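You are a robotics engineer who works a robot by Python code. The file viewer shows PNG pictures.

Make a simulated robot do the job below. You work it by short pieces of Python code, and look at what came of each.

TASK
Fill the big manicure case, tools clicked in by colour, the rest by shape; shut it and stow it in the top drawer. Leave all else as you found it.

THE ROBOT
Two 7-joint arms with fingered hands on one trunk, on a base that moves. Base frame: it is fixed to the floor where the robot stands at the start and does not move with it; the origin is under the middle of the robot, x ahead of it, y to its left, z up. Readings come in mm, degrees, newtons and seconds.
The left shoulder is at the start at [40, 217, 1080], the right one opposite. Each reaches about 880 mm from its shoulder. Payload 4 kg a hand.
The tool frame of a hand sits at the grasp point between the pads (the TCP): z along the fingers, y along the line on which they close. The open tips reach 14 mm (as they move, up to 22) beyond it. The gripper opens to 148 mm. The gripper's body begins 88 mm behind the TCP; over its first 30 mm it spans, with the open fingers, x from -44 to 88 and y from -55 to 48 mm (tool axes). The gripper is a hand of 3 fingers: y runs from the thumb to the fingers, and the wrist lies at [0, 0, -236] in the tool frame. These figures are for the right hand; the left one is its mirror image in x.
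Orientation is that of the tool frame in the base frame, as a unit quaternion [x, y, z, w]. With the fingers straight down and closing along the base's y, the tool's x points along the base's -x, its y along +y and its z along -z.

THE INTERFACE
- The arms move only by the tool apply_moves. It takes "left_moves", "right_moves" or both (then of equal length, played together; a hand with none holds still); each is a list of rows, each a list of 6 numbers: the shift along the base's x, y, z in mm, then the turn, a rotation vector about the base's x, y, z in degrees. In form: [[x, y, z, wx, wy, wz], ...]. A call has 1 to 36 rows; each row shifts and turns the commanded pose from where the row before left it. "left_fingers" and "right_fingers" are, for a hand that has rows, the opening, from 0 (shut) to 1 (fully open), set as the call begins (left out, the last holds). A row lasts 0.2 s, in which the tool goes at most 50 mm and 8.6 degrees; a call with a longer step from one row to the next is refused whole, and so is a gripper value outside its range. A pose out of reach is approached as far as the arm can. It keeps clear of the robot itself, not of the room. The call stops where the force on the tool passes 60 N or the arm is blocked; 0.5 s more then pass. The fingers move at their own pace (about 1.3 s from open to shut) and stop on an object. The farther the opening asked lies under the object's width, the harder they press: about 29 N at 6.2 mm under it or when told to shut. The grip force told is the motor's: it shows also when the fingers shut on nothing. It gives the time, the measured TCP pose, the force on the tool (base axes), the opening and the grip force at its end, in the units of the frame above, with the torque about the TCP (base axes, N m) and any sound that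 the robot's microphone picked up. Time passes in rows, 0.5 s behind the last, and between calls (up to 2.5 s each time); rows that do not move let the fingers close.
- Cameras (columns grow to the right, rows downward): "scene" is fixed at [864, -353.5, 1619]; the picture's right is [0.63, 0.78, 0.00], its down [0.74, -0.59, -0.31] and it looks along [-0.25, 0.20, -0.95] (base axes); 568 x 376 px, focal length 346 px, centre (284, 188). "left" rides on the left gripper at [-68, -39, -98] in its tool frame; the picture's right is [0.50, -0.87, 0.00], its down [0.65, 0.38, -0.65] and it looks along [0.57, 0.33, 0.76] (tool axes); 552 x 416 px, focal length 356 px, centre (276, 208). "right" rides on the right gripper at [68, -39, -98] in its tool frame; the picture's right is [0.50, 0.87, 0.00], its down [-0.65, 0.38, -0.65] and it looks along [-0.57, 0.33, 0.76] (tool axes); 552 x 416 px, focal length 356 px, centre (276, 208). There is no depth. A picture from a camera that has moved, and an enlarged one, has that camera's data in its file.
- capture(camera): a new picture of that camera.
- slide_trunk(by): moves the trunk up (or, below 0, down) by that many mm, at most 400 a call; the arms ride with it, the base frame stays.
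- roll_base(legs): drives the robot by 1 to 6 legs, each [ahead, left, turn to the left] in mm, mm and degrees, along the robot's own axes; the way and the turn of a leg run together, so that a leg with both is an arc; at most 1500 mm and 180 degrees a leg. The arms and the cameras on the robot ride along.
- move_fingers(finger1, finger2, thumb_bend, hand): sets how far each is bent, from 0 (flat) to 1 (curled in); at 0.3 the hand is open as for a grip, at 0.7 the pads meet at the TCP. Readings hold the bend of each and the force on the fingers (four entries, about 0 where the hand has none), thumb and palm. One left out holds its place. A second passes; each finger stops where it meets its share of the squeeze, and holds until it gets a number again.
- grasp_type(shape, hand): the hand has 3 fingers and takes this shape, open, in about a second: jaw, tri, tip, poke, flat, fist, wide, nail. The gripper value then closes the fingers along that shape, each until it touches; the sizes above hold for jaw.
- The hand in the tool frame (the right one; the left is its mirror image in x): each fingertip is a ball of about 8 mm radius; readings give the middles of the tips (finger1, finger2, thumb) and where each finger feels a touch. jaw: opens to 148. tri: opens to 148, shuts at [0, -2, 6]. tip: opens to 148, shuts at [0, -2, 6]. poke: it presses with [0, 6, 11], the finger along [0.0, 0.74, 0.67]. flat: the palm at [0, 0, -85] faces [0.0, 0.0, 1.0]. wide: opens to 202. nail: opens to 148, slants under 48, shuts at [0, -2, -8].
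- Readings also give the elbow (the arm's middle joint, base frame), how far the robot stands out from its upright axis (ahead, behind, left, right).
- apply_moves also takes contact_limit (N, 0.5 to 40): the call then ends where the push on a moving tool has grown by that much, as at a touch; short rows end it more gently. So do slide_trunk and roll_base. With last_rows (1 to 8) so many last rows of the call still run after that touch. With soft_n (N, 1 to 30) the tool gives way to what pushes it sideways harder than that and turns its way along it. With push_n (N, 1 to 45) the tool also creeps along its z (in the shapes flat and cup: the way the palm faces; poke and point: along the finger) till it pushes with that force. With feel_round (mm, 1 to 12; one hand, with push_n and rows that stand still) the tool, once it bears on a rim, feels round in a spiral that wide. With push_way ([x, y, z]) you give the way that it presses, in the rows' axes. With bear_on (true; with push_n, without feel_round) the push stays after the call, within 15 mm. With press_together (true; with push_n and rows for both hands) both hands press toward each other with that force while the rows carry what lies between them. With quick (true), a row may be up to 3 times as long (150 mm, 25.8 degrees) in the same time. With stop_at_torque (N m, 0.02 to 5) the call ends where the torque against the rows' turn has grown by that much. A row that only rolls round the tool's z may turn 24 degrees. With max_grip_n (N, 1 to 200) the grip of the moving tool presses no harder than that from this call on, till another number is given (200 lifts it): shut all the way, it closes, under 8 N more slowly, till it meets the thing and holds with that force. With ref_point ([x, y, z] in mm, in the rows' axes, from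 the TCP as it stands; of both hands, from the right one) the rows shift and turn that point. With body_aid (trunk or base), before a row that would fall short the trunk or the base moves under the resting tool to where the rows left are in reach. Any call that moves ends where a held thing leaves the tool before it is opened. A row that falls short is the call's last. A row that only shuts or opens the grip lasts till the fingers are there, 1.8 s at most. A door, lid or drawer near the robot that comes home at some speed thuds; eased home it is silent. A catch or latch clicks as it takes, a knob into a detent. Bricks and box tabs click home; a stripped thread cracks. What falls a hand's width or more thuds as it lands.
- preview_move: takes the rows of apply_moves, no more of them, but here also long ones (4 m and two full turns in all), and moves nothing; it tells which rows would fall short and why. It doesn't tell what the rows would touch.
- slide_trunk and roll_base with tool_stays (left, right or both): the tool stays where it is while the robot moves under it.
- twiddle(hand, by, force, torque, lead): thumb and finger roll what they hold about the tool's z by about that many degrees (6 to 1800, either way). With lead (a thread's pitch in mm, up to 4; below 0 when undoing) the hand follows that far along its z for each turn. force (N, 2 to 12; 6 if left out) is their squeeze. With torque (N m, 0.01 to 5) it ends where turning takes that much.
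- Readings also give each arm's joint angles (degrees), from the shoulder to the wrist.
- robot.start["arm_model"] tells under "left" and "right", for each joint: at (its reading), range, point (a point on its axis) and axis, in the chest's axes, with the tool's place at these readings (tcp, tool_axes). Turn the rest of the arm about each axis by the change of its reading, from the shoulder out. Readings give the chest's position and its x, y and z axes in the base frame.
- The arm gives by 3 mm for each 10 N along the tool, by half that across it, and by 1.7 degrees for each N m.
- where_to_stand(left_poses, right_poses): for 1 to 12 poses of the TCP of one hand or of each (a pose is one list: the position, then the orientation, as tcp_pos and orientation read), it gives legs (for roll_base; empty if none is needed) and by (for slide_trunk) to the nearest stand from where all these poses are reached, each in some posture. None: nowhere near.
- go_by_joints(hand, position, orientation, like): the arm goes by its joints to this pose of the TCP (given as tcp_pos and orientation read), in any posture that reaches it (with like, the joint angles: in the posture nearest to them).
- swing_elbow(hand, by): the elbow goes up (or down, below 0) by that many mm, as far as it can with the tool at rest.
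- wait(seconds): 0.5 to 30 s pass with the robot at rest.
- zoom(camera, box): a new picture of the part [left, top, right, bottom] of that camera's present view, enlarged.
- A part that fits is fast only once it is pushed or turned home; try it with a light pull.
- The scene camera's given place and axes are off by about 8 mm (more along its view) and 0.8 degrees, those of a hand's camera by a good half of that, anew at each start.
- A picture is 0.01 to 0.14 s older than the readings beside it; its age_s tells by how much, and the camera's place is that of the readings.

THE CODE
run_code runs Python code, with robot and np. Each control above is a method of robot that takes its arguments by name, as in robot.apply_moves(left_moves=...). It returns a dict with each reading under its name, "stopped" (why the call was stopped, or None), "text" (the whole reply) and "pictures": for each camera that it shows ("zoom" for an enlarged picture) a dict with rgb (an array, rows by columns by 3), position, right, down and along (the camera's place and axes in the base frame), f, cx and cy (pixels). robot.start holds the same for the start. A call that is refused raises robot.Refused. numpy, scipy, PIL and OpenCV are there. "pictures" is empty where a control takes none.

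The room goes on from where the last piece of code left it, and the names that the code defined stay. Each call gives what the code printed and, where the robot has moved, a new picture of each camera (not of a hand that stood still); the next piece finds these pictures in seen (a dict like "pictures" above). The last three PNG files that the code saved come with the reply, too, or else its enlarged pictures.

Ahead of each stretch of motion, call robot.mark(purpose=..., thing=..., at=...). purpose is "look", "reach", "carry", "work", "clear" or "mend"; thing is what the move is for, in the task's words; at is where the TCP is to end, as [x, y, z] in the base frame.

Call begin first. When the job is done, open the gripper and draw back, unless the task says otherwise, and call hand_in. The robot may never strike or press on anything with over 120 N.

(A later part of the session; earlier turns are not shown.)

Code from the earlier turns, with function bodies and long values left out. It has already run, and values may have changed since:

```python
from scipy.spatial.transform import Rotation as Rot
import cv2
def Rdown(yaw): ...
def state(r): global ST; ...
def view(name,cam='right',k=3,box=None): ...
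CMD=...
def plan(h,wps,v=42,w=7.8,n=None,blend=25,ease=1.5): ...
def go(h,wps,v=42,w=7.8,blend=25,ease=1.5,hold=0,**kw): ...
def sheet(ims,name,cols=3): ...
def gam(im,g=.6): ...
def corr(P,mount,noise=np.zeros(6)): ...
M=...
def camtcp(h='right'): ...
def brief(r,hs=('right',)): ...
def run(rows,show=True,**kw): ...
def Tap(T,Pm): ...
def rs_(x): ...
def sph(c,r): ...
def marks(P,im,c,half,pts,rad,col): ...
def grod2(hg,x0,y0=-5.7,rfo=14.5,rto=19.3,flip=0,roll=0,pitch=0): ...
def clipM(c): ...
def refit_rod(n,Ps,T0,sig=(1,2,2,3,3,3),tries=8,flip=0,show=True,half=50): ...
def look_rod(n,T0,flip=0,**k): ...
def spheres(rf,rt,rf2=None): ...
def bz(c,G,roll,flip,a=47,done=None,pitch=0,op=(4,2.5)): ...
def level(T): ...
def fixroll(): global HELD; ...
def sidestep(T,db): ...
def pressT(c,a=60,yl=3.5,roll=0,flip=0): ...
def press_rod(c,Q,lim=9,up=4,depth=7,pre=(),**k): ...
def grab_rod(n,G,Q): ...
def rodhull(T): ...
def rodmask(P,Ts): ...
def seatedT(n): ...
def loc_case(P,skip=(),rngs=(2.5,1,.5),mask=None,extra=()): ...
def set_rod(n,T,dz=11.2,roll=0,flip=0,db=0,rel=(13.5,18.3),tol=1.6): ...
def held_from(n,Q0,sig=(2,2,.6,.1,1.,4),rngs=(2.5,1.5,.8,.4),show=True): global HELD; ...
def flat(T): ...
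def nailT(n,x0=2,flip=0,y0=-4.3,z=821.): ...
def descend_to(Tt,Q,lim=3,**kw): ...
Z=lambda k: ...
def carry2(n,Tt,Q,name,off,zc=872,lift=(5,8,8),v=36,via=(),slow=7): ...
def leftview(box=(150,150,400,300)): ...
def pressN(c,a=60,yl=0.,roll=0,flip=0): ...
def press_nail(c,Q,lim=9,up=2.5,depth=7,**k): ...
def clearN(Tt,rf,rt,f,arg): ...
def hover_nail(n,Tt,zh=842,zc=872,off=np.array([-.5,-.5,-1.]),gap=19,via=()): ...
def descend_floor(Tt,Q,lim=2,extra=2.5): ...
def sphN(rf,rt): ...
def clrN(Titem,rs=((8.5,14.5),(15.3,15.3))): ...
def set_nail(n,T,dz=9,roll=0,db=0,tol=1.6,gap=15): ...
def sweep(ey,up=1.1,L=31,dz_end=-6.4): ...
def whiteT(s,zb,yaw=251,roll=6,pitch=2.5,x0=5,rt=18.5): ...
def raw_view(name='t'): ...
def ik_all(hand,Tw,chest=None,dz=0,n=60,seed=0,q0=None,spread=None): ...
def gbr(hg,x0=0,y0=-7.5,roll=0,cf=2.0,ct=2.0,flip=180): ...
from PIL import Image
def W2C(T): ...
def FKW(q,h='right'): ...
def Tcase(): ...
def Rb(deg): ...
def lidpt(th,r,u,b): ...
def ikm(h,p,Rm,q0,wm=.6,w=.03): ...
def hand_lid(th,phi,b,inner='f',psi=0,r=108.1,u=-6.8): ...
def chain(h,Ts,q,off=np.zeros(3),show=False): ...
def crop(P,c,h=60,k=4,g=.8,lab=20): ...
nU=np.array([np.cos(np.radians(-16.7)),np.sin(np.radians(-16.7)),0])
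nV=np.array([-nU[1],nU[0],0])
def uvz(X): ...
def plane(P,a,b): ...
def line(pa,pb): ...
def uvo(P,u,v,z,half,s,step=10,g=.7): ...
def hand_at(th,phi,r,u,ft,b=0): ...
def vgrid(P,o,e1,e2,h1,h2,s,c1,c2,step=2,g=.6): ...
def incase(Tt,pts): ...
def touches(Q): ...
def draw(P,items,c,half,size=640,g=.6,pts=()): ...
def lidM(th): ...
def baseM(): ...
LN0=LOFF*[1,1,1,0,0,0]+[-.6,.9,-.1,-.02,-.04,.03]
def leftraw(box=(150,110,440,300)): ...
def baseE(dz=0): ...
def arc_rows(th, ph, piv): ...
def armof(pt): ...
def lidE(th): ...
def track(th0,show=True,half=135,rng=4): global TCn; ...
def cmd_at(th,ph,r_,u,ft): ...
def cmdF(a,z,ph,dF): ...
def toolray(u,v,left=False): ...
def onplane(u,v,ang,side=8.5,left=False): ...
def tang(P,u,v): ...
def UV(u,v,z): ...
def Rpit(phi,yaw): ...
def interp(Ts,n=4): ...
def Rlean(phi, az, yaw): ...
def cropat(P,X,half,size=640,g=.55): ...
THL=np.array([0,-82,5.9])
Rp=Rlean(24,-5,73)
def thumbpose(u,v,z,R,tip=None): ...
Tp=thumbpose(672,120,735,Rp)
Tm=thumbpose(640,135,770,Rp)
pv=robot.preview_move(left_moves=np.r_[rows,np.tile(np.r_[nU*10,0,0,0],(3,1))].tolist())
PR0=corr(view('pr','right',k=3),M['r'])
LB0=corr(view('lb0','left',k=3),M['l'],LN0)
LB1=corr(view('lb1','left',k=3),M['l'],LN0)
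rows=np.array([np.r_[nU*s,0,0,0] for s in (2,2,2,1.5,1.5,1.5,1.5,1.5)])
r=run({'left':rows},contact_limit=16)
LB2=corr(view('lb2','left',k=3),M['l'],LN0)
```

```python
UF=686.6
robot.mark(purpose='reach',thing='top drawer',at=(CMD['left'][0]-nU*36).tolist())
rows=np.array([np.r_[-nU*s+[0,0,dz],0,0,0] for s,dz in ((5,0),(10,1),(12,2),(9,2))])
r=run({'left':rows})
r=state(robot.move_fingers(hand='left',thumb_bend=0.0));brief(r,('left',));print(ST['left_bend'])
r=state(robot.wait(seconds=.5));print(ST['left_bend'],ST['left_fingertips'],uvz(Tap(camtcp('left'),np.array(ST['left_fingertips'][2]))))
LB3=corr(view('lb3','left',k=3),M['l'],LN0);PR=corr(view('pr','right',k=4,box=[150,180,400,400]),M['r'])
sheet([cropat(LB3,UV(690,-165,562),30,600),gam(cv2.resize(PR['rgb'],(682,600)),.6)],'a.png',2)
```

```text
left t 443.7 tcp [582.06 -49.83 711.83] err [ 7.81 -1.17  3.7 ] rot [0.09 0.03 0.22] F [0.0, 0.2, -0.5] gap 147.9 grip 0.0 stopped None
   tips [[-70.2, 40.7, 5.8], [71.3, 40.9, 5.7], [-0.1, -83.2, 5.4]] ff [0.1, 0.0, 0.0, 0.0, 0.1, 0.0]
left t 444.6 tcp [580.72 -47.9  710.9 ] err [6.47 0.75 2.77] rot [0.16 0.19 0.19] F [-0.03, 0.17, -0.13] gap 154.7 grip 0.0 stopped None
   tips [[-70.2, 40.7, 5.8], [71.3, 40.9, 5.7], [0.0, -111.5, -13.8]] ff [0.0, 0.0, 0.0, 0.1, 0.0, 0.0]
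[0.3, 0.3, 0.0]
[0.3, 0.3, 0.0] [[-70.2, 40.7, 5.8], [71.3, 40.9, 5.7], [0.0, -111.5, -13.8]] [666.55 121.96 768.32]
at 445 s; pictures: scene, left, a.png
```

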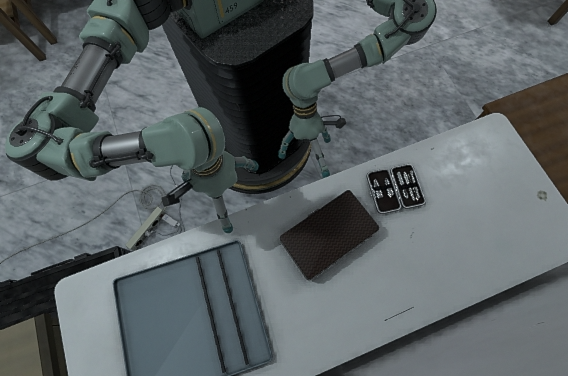

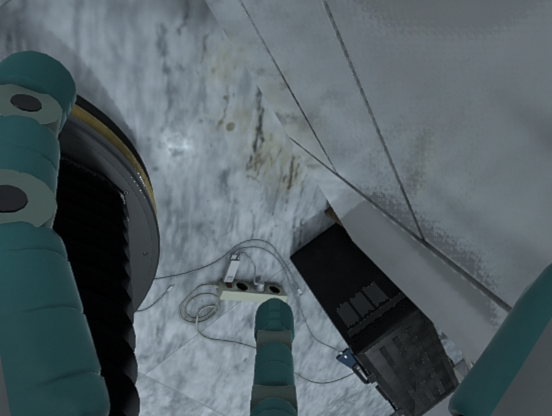

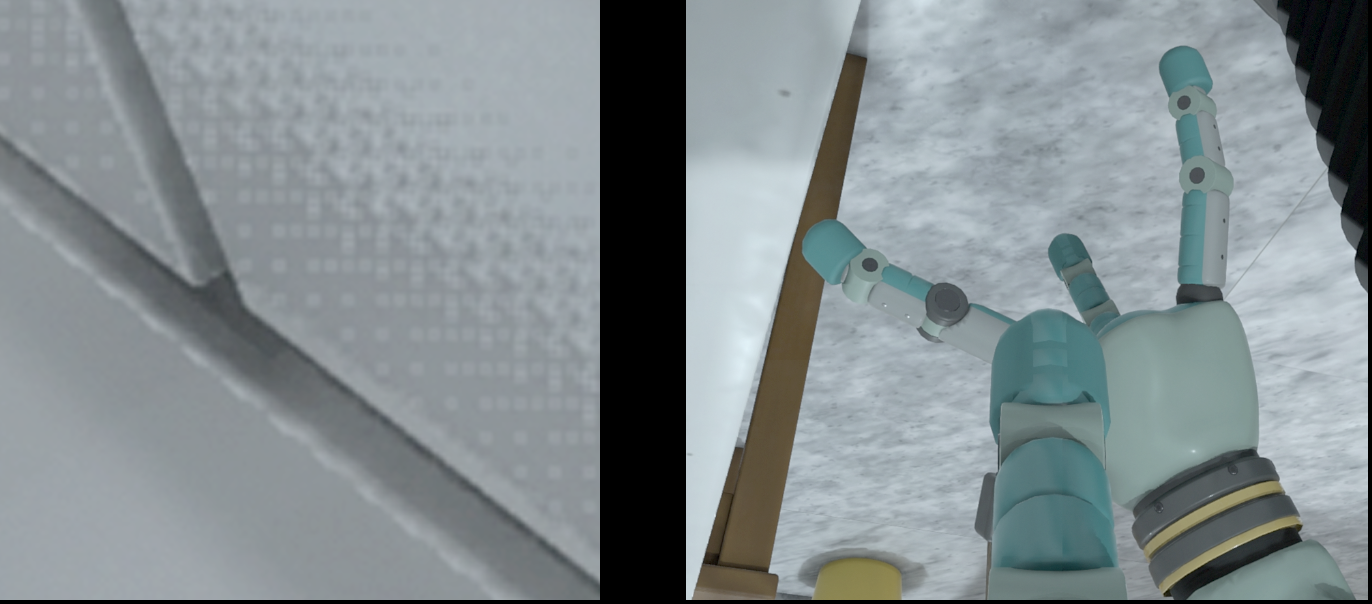

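```python
CMD['left']=list(camtcp('left'));THL=np.array([0,-111.5,-13.8])
def ltip(): return uvz(Tap(camtcp('left'),np.array(ST['left_fingertips'][2])))
def ltouch(r): return [uvz(Tap(camtcp('left'),np.array(t))).round(1) for t in (r.get('left_touch') or []) if t]
t0=ltip();robot.mark(purpose='reach',thing='top drawer',at=(CMD['left'][0]+UV(703-t0[0],0,778.5-t0[2])).tolist())
steps=[(3,5),(4,4),(5,779.5-t0[2]-9),(5,0),(4,0),(3,0),(3,-.3),(3,-.4),(2,-.3),(2,0),(2,0)]
r=run({'left':np.array([np.r_[UV(du,0,dz),0,0,0] for du,dz in steps])},contact_limit=3)
print(ltip(),ltouch(r),ST['left_joint angles'])
PR=corr(view('pr','right',k=4,box=[150,180,400,400]),M['r']);Image.fromarray(gam(PR['rgb'],.6)).save('a.png')
```

```text
left t 447.2 tcp [601.44 -56.68 722.53] err [0. 0. 0.] rot [-0.02  0.03 -0.18] F [-0.6, 0.0, -1.8] gap 153.1 grip 0.7 stopped stopped in row 8 (left hand): the force on the tool changed by as much as was asked; the commanded pose now lies on the row's line, as far along as the tool got
   tips [[-70.2, 40.7, 5.8], [71.3, 40.9, 5.7], [0.0, -109.6, -12.7]] ff [0.0, 0.0, 0.0, 0.1, 1.6, 0.0]
  >> left_touch: [-, -, [-0.2, -112.1, -26.6]]
  >> stopped in row 8 (left hand): the force on the tool changed by as much as was asked; the commanded pose now lies on the row's line, as far along as the tool got
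[687.65 119.18 778.14] [array([684.4, 119.9, 791.9])] [81.0, 9.2, -107.6, 112.3, -157.0, 89.7, 69.2]
at 447 s; pictures: scene, left, a.png
```

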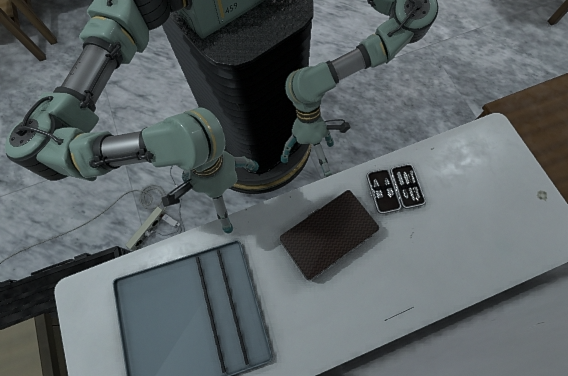

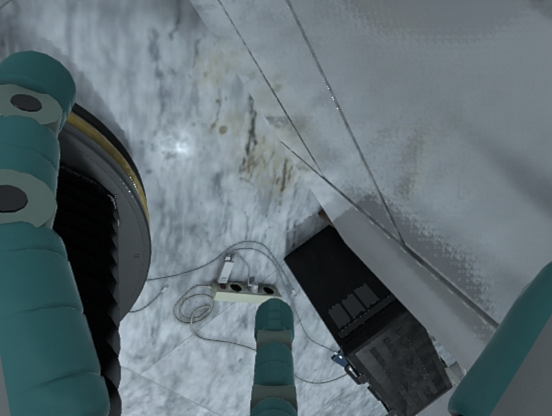

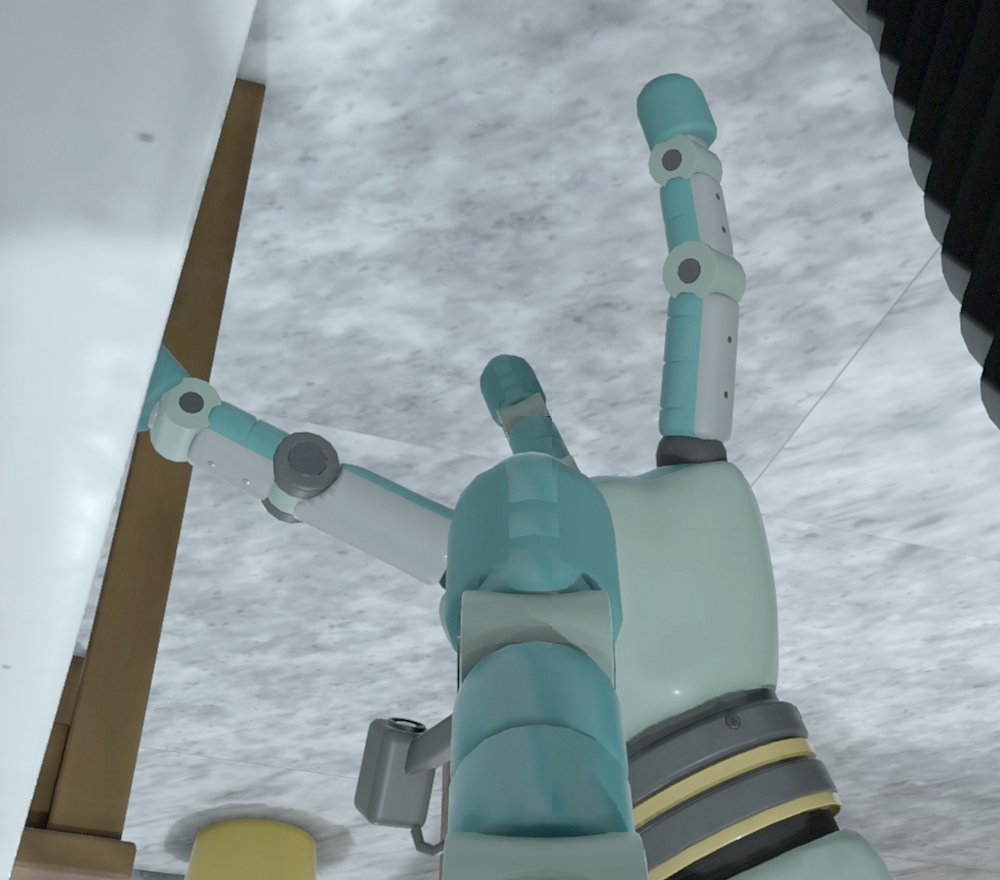

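```python
steps=[(.5,-2),(2.5,-1.5),(3,-1),(1.5,-1),(.5,-1),(0,-1),(0,-1),(0,-1)]
r=run({'left':np.array([np.r_[UV(du,0,dz),0,0,0] for du,dz in steps])},contact_limit=3.5)
print(ltip(),ltouch(r),ST['left_joint angles'])
PR=corr(view('pr','right',k=4,box=[150,180,400,400]),M['r']);Image.fromarray(gam(PR['rgb'],.6)).save('a.png')
```

```text
left t 448.8 tcp [604.05 -57.19 717.93] err [0. 0. 0.] rot [-0.01  0.08 -0.1 ] F [-2.6, 1.0, -2.0] gap 154.8 grip 1.9 stopped stopped in row 5 (left hand): the force on the tool changed by as much as was asked; the commanded pose now lies on the row's line, as far along as the tool got
   tips [[-70.2, 40.7, 5.8], [71.3, 40.9, 5.7], [-0.7, -111.8, -14.1]] ff [0.0, 0.1, 0.0, 0.1, 3.3, 0.1]
  >> left_touch: [-, -, [0.8, -109.4, -33.6]]
  >> stopped in row 5 (left hand): the force on the tool changed by as much as was asked; the commanded pose now lies on the row's line, as far along as the tool got
[691.81 120.34 775.6 ] [array([681.8, 119.5, 792.5])] [80.5, 9.0, -107.5, 110.9, -156.9, 89.0, 68.5]
at 449 s; pictures: scene, left, a.png
```

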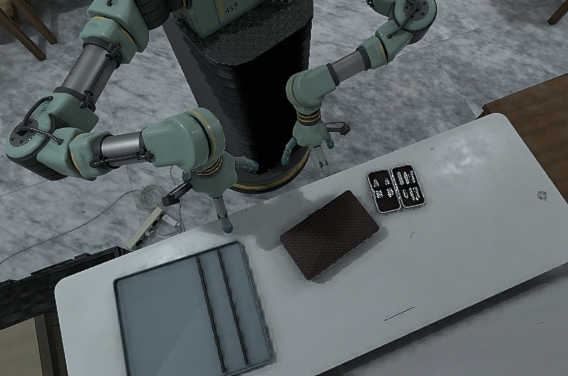

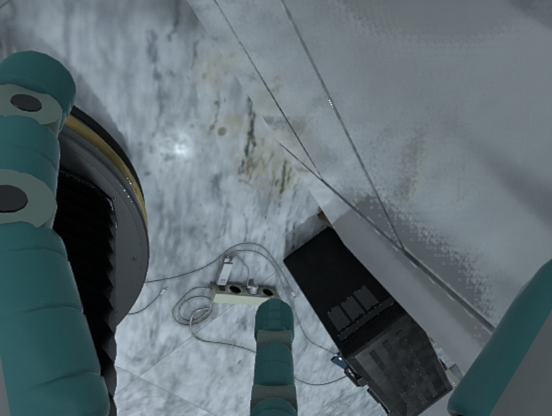

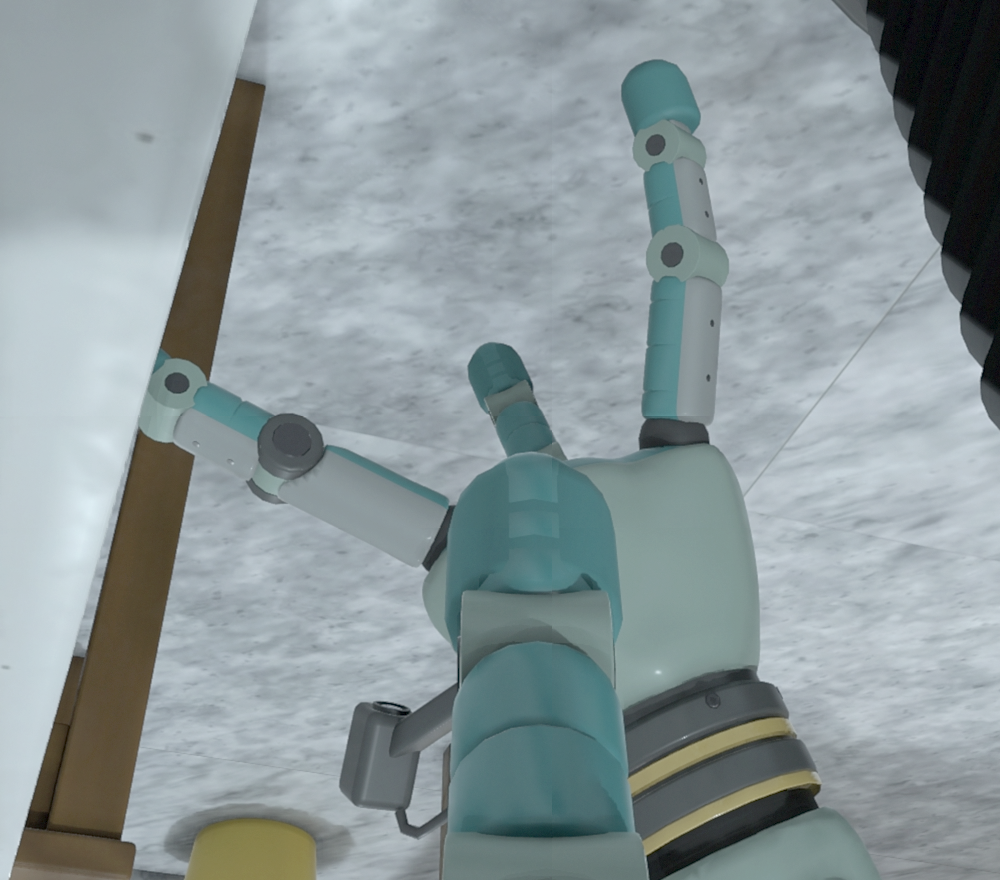

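```python
steps=[(-.8,-1.2),(0,-1),(.6,-1),(.6,-1),(.4,-1),(0,-1),(0,-1),(0,-1)]
r=run({'left':np.array([np.r_[UV(du,0,dz),0,0,0] for du,dz in steps])},contact_limit=6)
print(ltip(),ltouch(r),ST['left_joint angles'])
PR=corr(view('pr','right',k=4,box=[150,180,400,400]),M['r']);Image.fromarray(gam(PR['rgb'],.6)).save('a.png')
```

```text
left t 451.1 tcp [609.54 -57.41 711.78] err [4.73 0.01 2.05] rot [-0.07 -0.31 -0.03] F [-0.7, -0.5, -0.8] gap 156.7 grip 0.6 stopped None
   tips [[-70.2, 40.7, 5.8], [71.3, 40.9, 5.7], [-0.2, -113.9, -16.6]] ff [0.1, 0.1, 0.1, 0.0, 2.1, 0.0]
  >> left_touch: [-, -, [0.3, -108.9, -40.8]]
[697.63 121.35 773.27] [array([683.2, 121.6, 793.3])] [79.7, 9.0, -107.8, 109.8, -157.7, 88.2, 68.5]
at 451 s; pictures: scene, left, a.png
```

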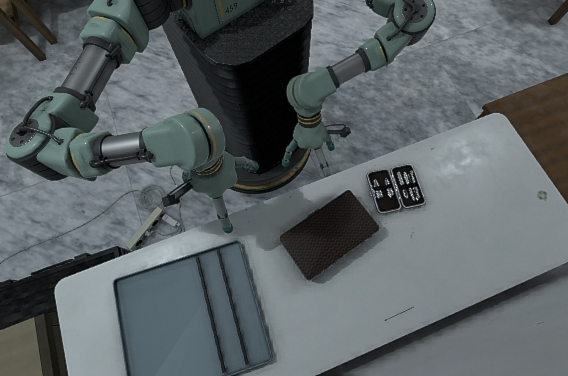

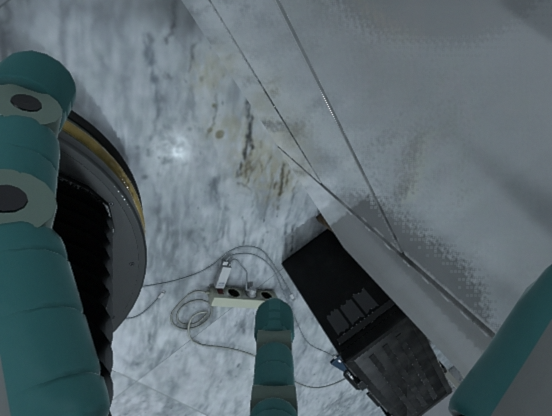

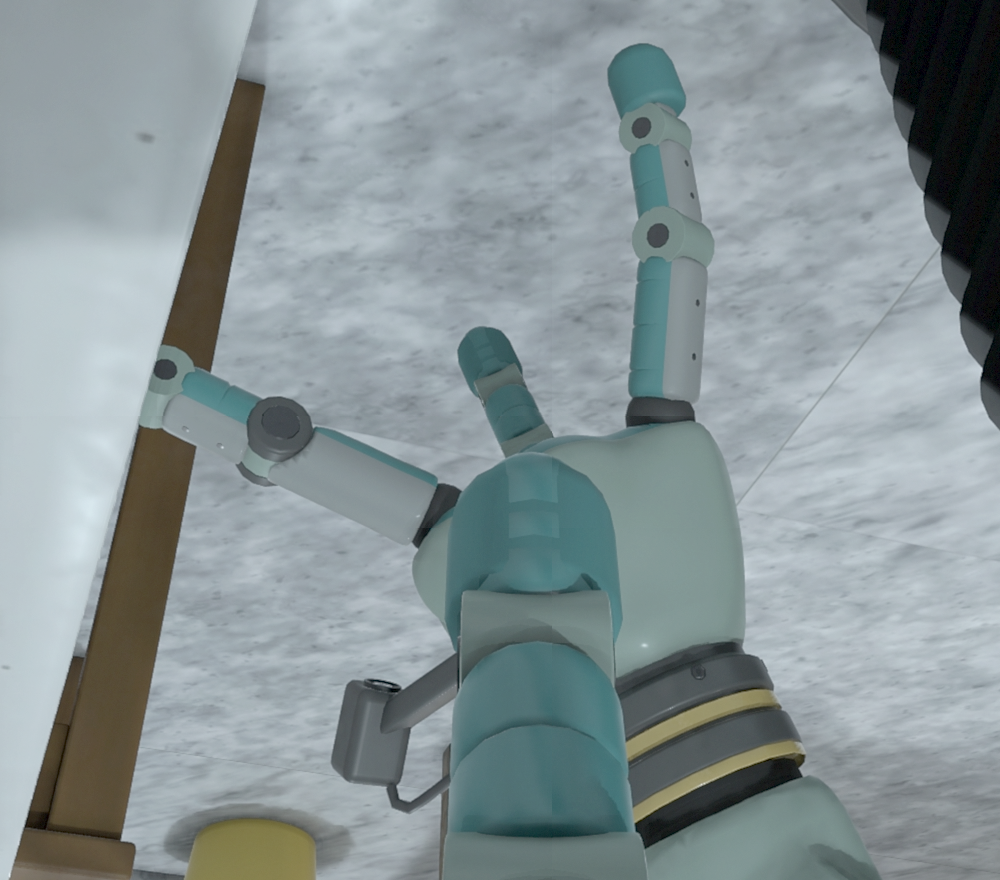

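```python
CMD['left']=list(camtcp('left'))
robot.mark(purpose='work',thing='top drawer',at=(CMD['left'][0]-nU*12).tolist())
rows=np.r_[Z(6),[np.r_[-nU*s,0,0,0] for s in (1,1.5,2,2.5,2.5,2.5)],Z(1)]
r=run({'left':rows},push_n=14,push_way=[0,0,-1],bear_on=True)
print(ltip(),ltouch(r),r.get('heard'));print(r['text'][:300])
LB4=corr(view('lb4','left',k=3),M['l'],LN0);PR=corr(view('pr','right',k=4,box=[150,100,400,400]),M['r'])
sheet([cropat(LB4,UV(690,-165,562),30,800),gam(cv2.resize(PR['rgb'],(667,800)),.6)],'a.png',2)
```

```text
left t 454.4 tcp [601.   -58.08 707.79] err [0. 0. 0.] rot [0. 0. 0.] F [4.7, 0.0, 15.0] gap 154.8 grip 8.1 stopped None
   tips [[-70.2, 40.7, 5.8], [71.3, 40.9, 5.7], [-0.3, -111.6, -15.2]] ff [0.1, 0.0, 0.0, 0.0, 15.4, 0.0]
  >> left_touch: [-, -, [-0.1, -110.1, -12.1]]
[685.21 119.2  771.48] [array([685.3, 118.9, 768. ])] None
time_s: 454.4
left_tcp_pos: [599.7, -56.6, 707.0]
left_orientation: [-0.581, 0.78, -0.197, 0.122]
left_contact_force: [4.7, 0.0, 15.0]
left_still pressing with: 14
left_moment: [-0.43, -1.2, 0.17]
left_finger_gap: 154.8
left_grip_force: 8.1
left_shape: fingers
left_bend: [0.3, 0.3, 0.0]
left_finger
at 454 s; pictures: scene, left, a.png
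```

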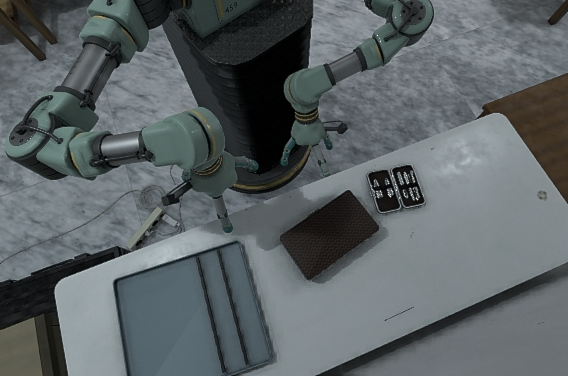

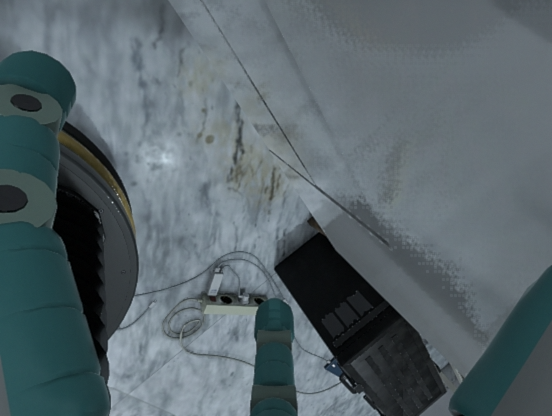

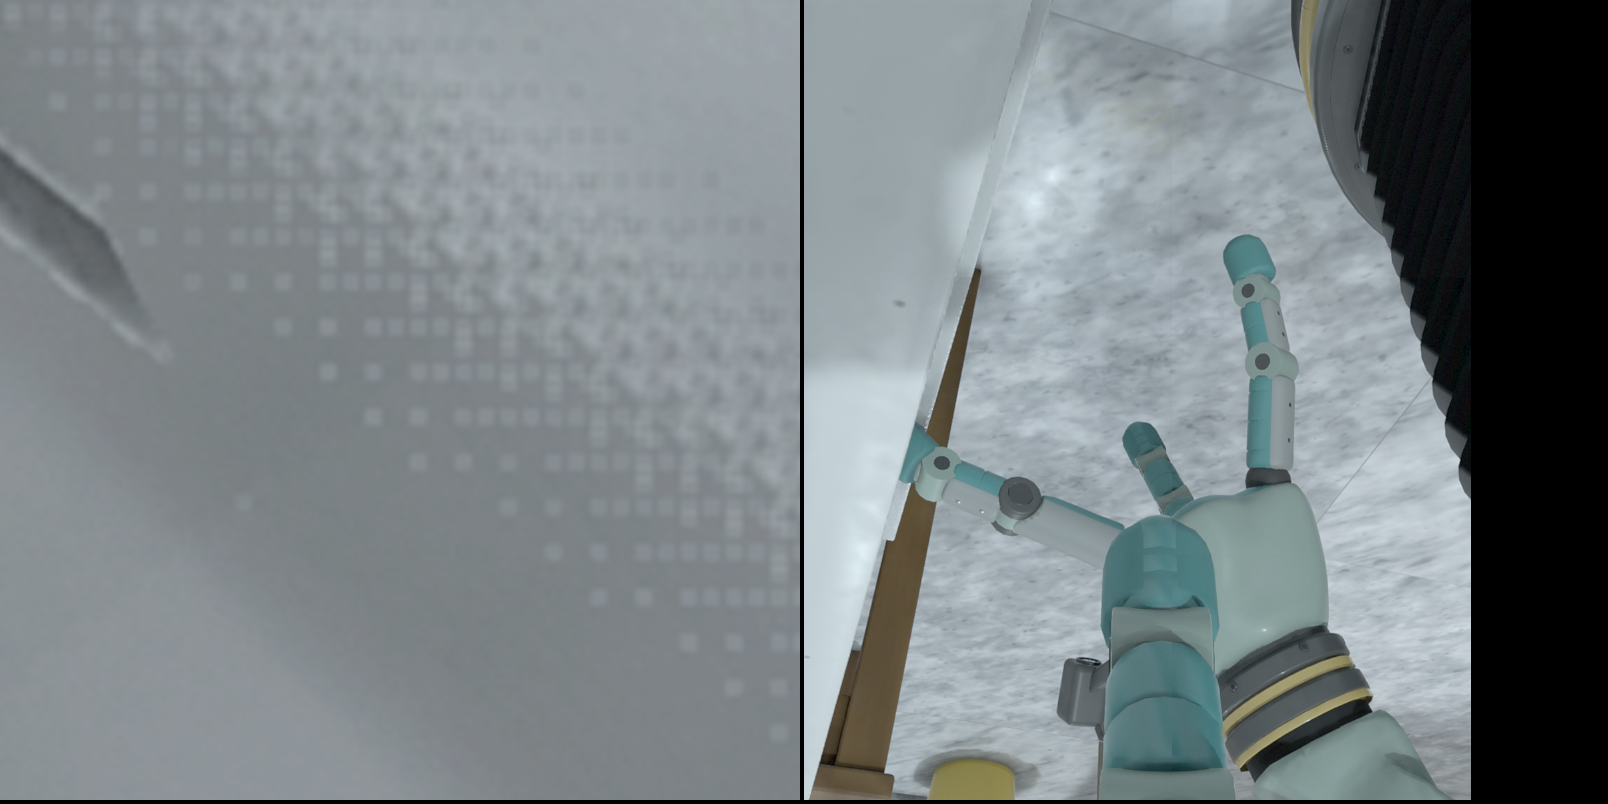

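```python
p,R=camtcp('left');ref=R.apply(np.array(ST['left_fingertips'][2]))
du=[2,4,6,8,9,9,9,9,9,9,7,5,3];dp=[0,0,0,0,1,1.5,2,2.2,2.2,2.2,2,1.4,.5]
rows=np.array([np.r_[-nU*a,nV*b] for a,b in zip(du,dp)])
robot.mark(purpose='work',thing='top drawer',at=(p+ref-nU*sum(du)-Rot.from_rotvec(nV*np.radians(sum(dp))).apply(ref)).tolist())
r=state(robot.apply_moves(left_moves=rows.round(4).tolist(),push_n=13,push_way=[0,0,-1],ref_point=ref.tolist()));brief(r,('left',))
CMD['left']=list(camtcp('left'));print(ltip(),ltouch(r),r.get('heard'),ST['left_joint angles'])
PR=corr(view('pr','right',k=3),M['r']);S=view('s3','scene',k=5,box=[180,90,400,250])
sheet([gam(cv2.resize(PR['rgb'],(1062,800)),.6),gam(S['rgb'],.6)],'a.png',1)
```

```text
left t 457.6 tcp [504.04 -29.43 728.17] err [-96.96  28.65  20.38] rot [ 3.15 12.53 -0.11] F [3.1, 1.9, 22.5] gap 156.5 grip 11.4 stopped None
   tips [[-70.2, 40.7, 5.8], [71.3, 40.9, 5.7], [0.7, -112.6, -15.8]] ff [0.1, 0.1, 0.0, 0.1, 22.4, 0.0]
  >> left_touch: [-, -, [0.3, -111.4, -11.1]]
[596.81 118.18 770.36] [array([596.8, 118.3, 765.5])] None [80.0, 10.4, -106.4, 125.7, -153.1, 98.1, 74.0]
at 458 s; pictures: scene, left, a.png
```

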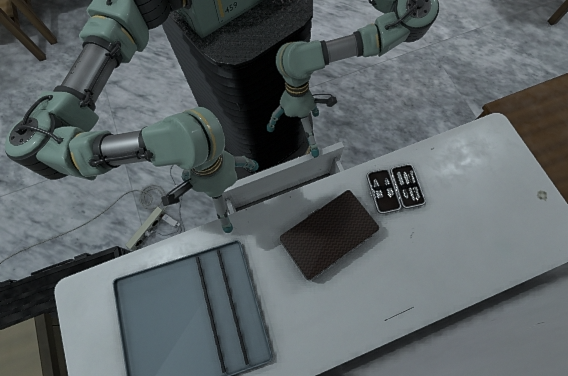

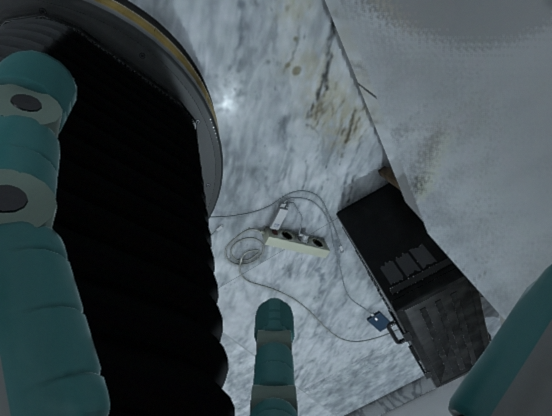

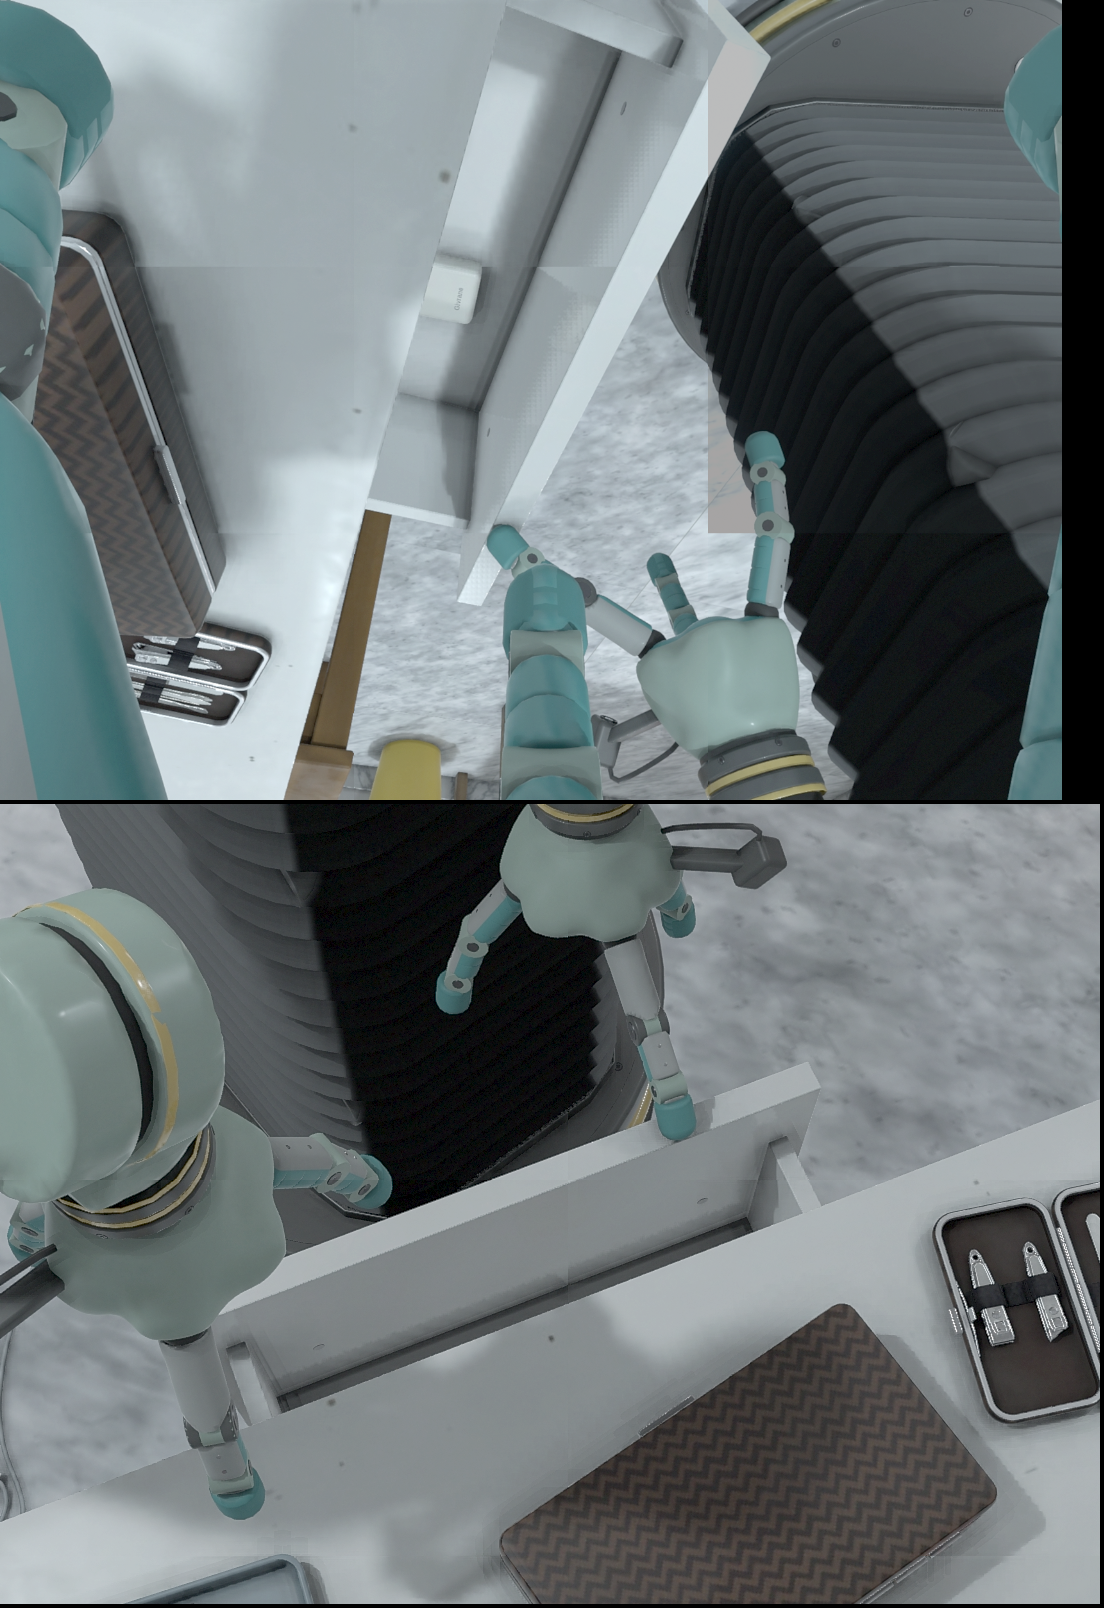

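```python
Rh=Rdown(73.3);Th=UV(591,118,757)
robot.mark(purpose='reach',thing='top drawer',at=Th.tolist())
r=run({'left':np.array([[0,0,8,0,0,0],[0,0,14,0,0,0],[0,0,14,0,0,0]])});CMD['left']=list(camtcp('left'));print(ltip())
rows=plan('left',[(UV(545,118,792),None),(UV(591,118,797),Rh),(UV(591,118,786),Rh)],v=22,blend=15,ease=1.5)
r=run({'left':rows},left_fingers=float(2*(36-8)/148))
print(uvz(camtcp('left')[0]),[uvz(Tap(camtcp('left'),np.array(t))).round(1) for t in ST['left_fingertips']])
PR=corr(view('pr','right',k=3),M['r']);LB=corr(view('lb','left',k=2),M['l'],LN0)
sheet([gam(cv2.resize(PR['rgb'],(1104,832)),.6),gam(LB['rgb'],.6)],'a.png',1)
```

```text
left t 458.8 tcp [498.44 -25.15 750.18] err [ -5.59   4.29 -13.99] rot [ 2.03  4.24 -0.48] F [-0.3, 0.0, -0.6] gap 152.2 grip 0.1 stopped None
   tips [[-70.2, 40.7, 5.8], [71.3, 40.9, 5.7], [-0.1, -109.8, -13.6]] ff [0.1, 0.0, 0.1, 0.0, 0.0, 0.1]
[590.89 120.02 781.05]
left t 461.1 tcp [599.81 -56.37 789.52] err [-0.18  0.43  3.52] rot [0.3  0.5  0.07] F [-0.3, 0.4, 0.1] gap 50.3 grip 0.0 stopped None
   tips [[-24.1, 14.1, 4.7], [24.5, 13.5, 5.4], [0.6, -32.3, 4.7]] ff [0.0, 0.1, 0.0, 0.0, 0.0, 0.0]
[590.71 118.36 789.52] [array([576.5, 142.5, 785. ]), array([577.2,  93.9, 784.2]), array([623. , 117.8, 784.5])]
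at 461 s; pictures: scene, left, a.png
```

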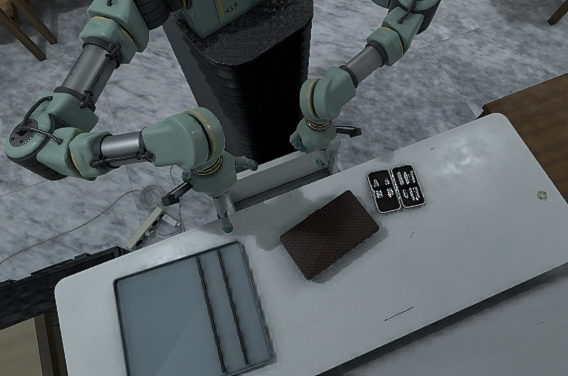

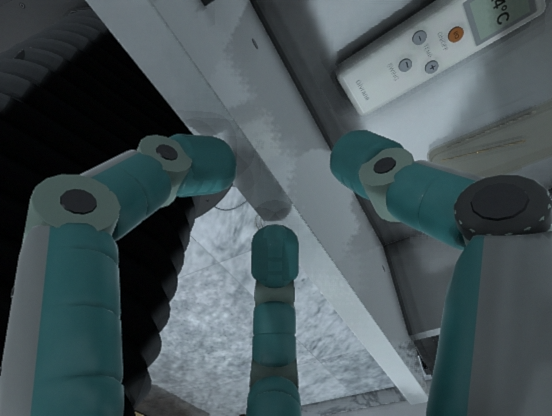

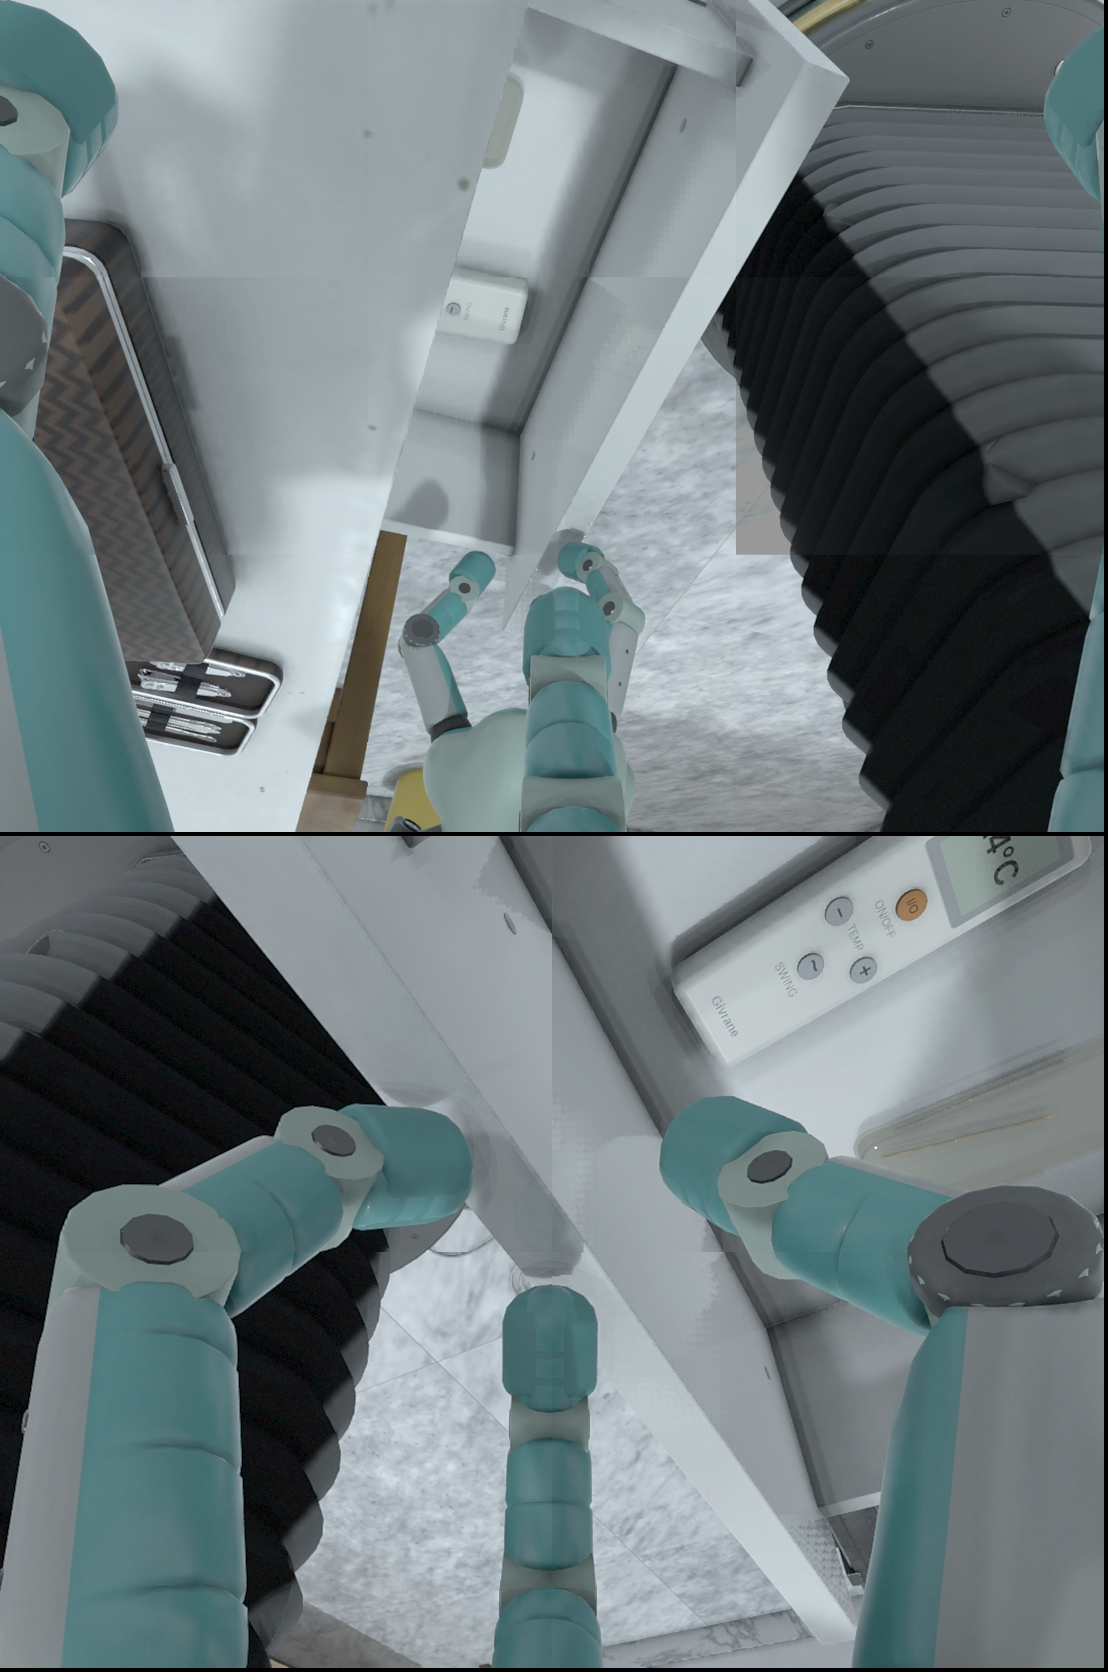

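```python
LBr=view('lb','left',k=2);LB=corr(LBr,M['l'],LN0)
print('left cam corr',LB['position']-LBr['position'])
Image.fromarray(np.vstack([uvo(LB,580,60,766,(40,130),5,g=.6),uvo(PR,580,-20,766,(40,130),5,g=.6)])).save('a.png')
```

```text
left cam corr [6.98 4.63 3.5 ]
at 461 s; pictures: a.png
```

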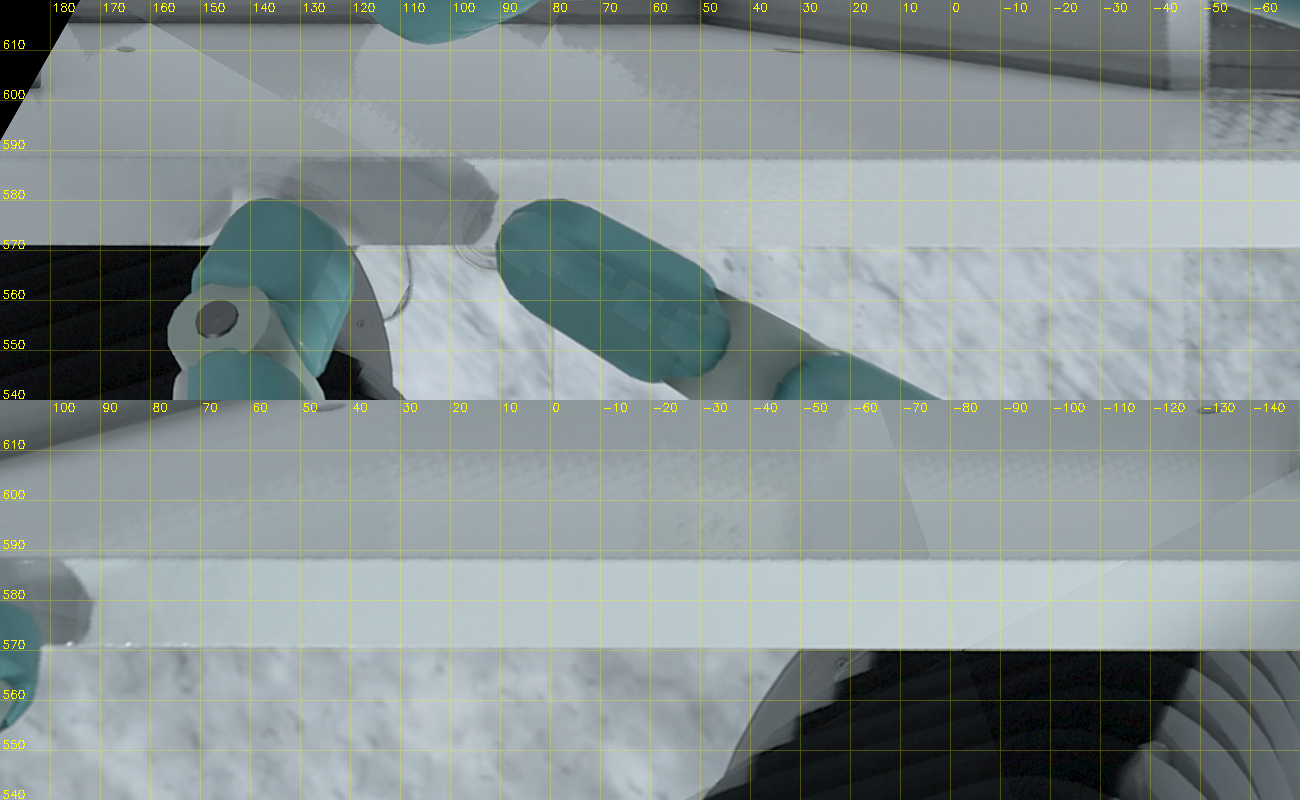

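```python
robot.mark(purpose='reach',thing='top drawer',at=UV(571,118,755).tolist())
r=go('left',[(UV(571,118,783),None),(UV(571,118,753.5),None)],v=9,blend=6,ease=1,contact_limit=5)
if not r['stopped']:
    r=run({'left':Z(2)},left_fingers=float(2*(15-8)/148),max_grip_n=14);print(ltouch(r))
    robot.mark(purpose='work',thing='top drawer',at=UV(458,118,755).tolist())
    rows=plan('left',[(CMD['left'][0]-nU*113,None)],v=10,ease=2)
    pv=robot.preview_move(left_moves=rows.tolist());print(pv['text'][:200])
    if 'every row is in reach' in pv['text']:
        r=run({'left':rows},contact_limit=18);print(uvz(camtcp('left')[0]),ltouch(r),r.get('heard'),ST['left_joint angles'])
PR=corr(view('pr','right',k=3),M['r']);LB=corr(view('lb','left',k=3),M['l'],LN0)
Image.fromarray(gam(PR['rgb'],.6)).resize((1104,832)).save('a.png');Image.fromarray(gam(LB['rgb'],.6)).resize((1104,832)).save('b.png')
```

```text
left t 463.6 tcp [579.92 -51.5  756.31] err [-0.9  -0.44  2.81] rot [0.31 0.4  0.11] F [-0.9, 0.1, -0.7] gap 55.6 grip 0.1 stopped None
   tips [[-30.9, 18.7, 6.2], [31.2, 17.9, 6.9], [-0.6, -35.6, 5.7]] ff [0.0, 0.0, 0.0, 0.0, 0.0, 0.0]
left t 465.1 tcp [580.75 -51.5  754.59] err [-0.08 -0.44  1.09] rot [ 0.16  0.24 -0.04] F [1.07, -0.41, 0.08] gap 25.8 grip 14.0 stopped None
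   tips [[-7.9, 7.8, 1.3], [9.4, 7.9, 1.8], [-0.2, -21.5, 5.4]] ff [5.6, 5.5, 0.0, 0.0, 12.6, 0.0]
  >> left_touch: [[-8.4, 2.1, 0.8], [9.2, 1.8, 2.5], [-0.3, -15.4, 6.7]]
[array([569. , 126. , 753.8]), array([569.2, 108.4, 752.1]), array([586.4, 117.9, 747.8])]
every row is in reach
left fingertips at the last pose, as now bent (base frame): [[467.0, -10.0, 754.0], [462.0, -26.0, 754.0], [493.0, -26.0, 749.0]]
left t 470.3 tcp [474.81 -19.12 755.32] err [ 2.22 -0.53  1.82] rot [0.16 0.27 0.08] F [2.5, -1.2, -0.4] gap 25.8 grip 14.6 stopped None
   tips [[-7.8, 7.6, 0.8], [7.6, 6.9, 1.9], [-0.4, -21.9, 5.7]] ff [6.6, 6.6, 0.1, 0.0, 16.2, 0.0]
  >> left_touch: [[-8.0, 1.7, 0.9], [8.4, 1.1, 1.0], [-0.1, -16.7, 5.2]]
[460.28 118.13 755.32] [array([458.6, 126.1, 754.4]), array([459.2, 109.7, 754.3]), array([476.9, 118.3, 750. ])] None [82.9, 9.2, -100.9, 122.5, -133.6, 100.9, 66.7]
at 470 s; pictures: scene, left, a.png, b.png
```

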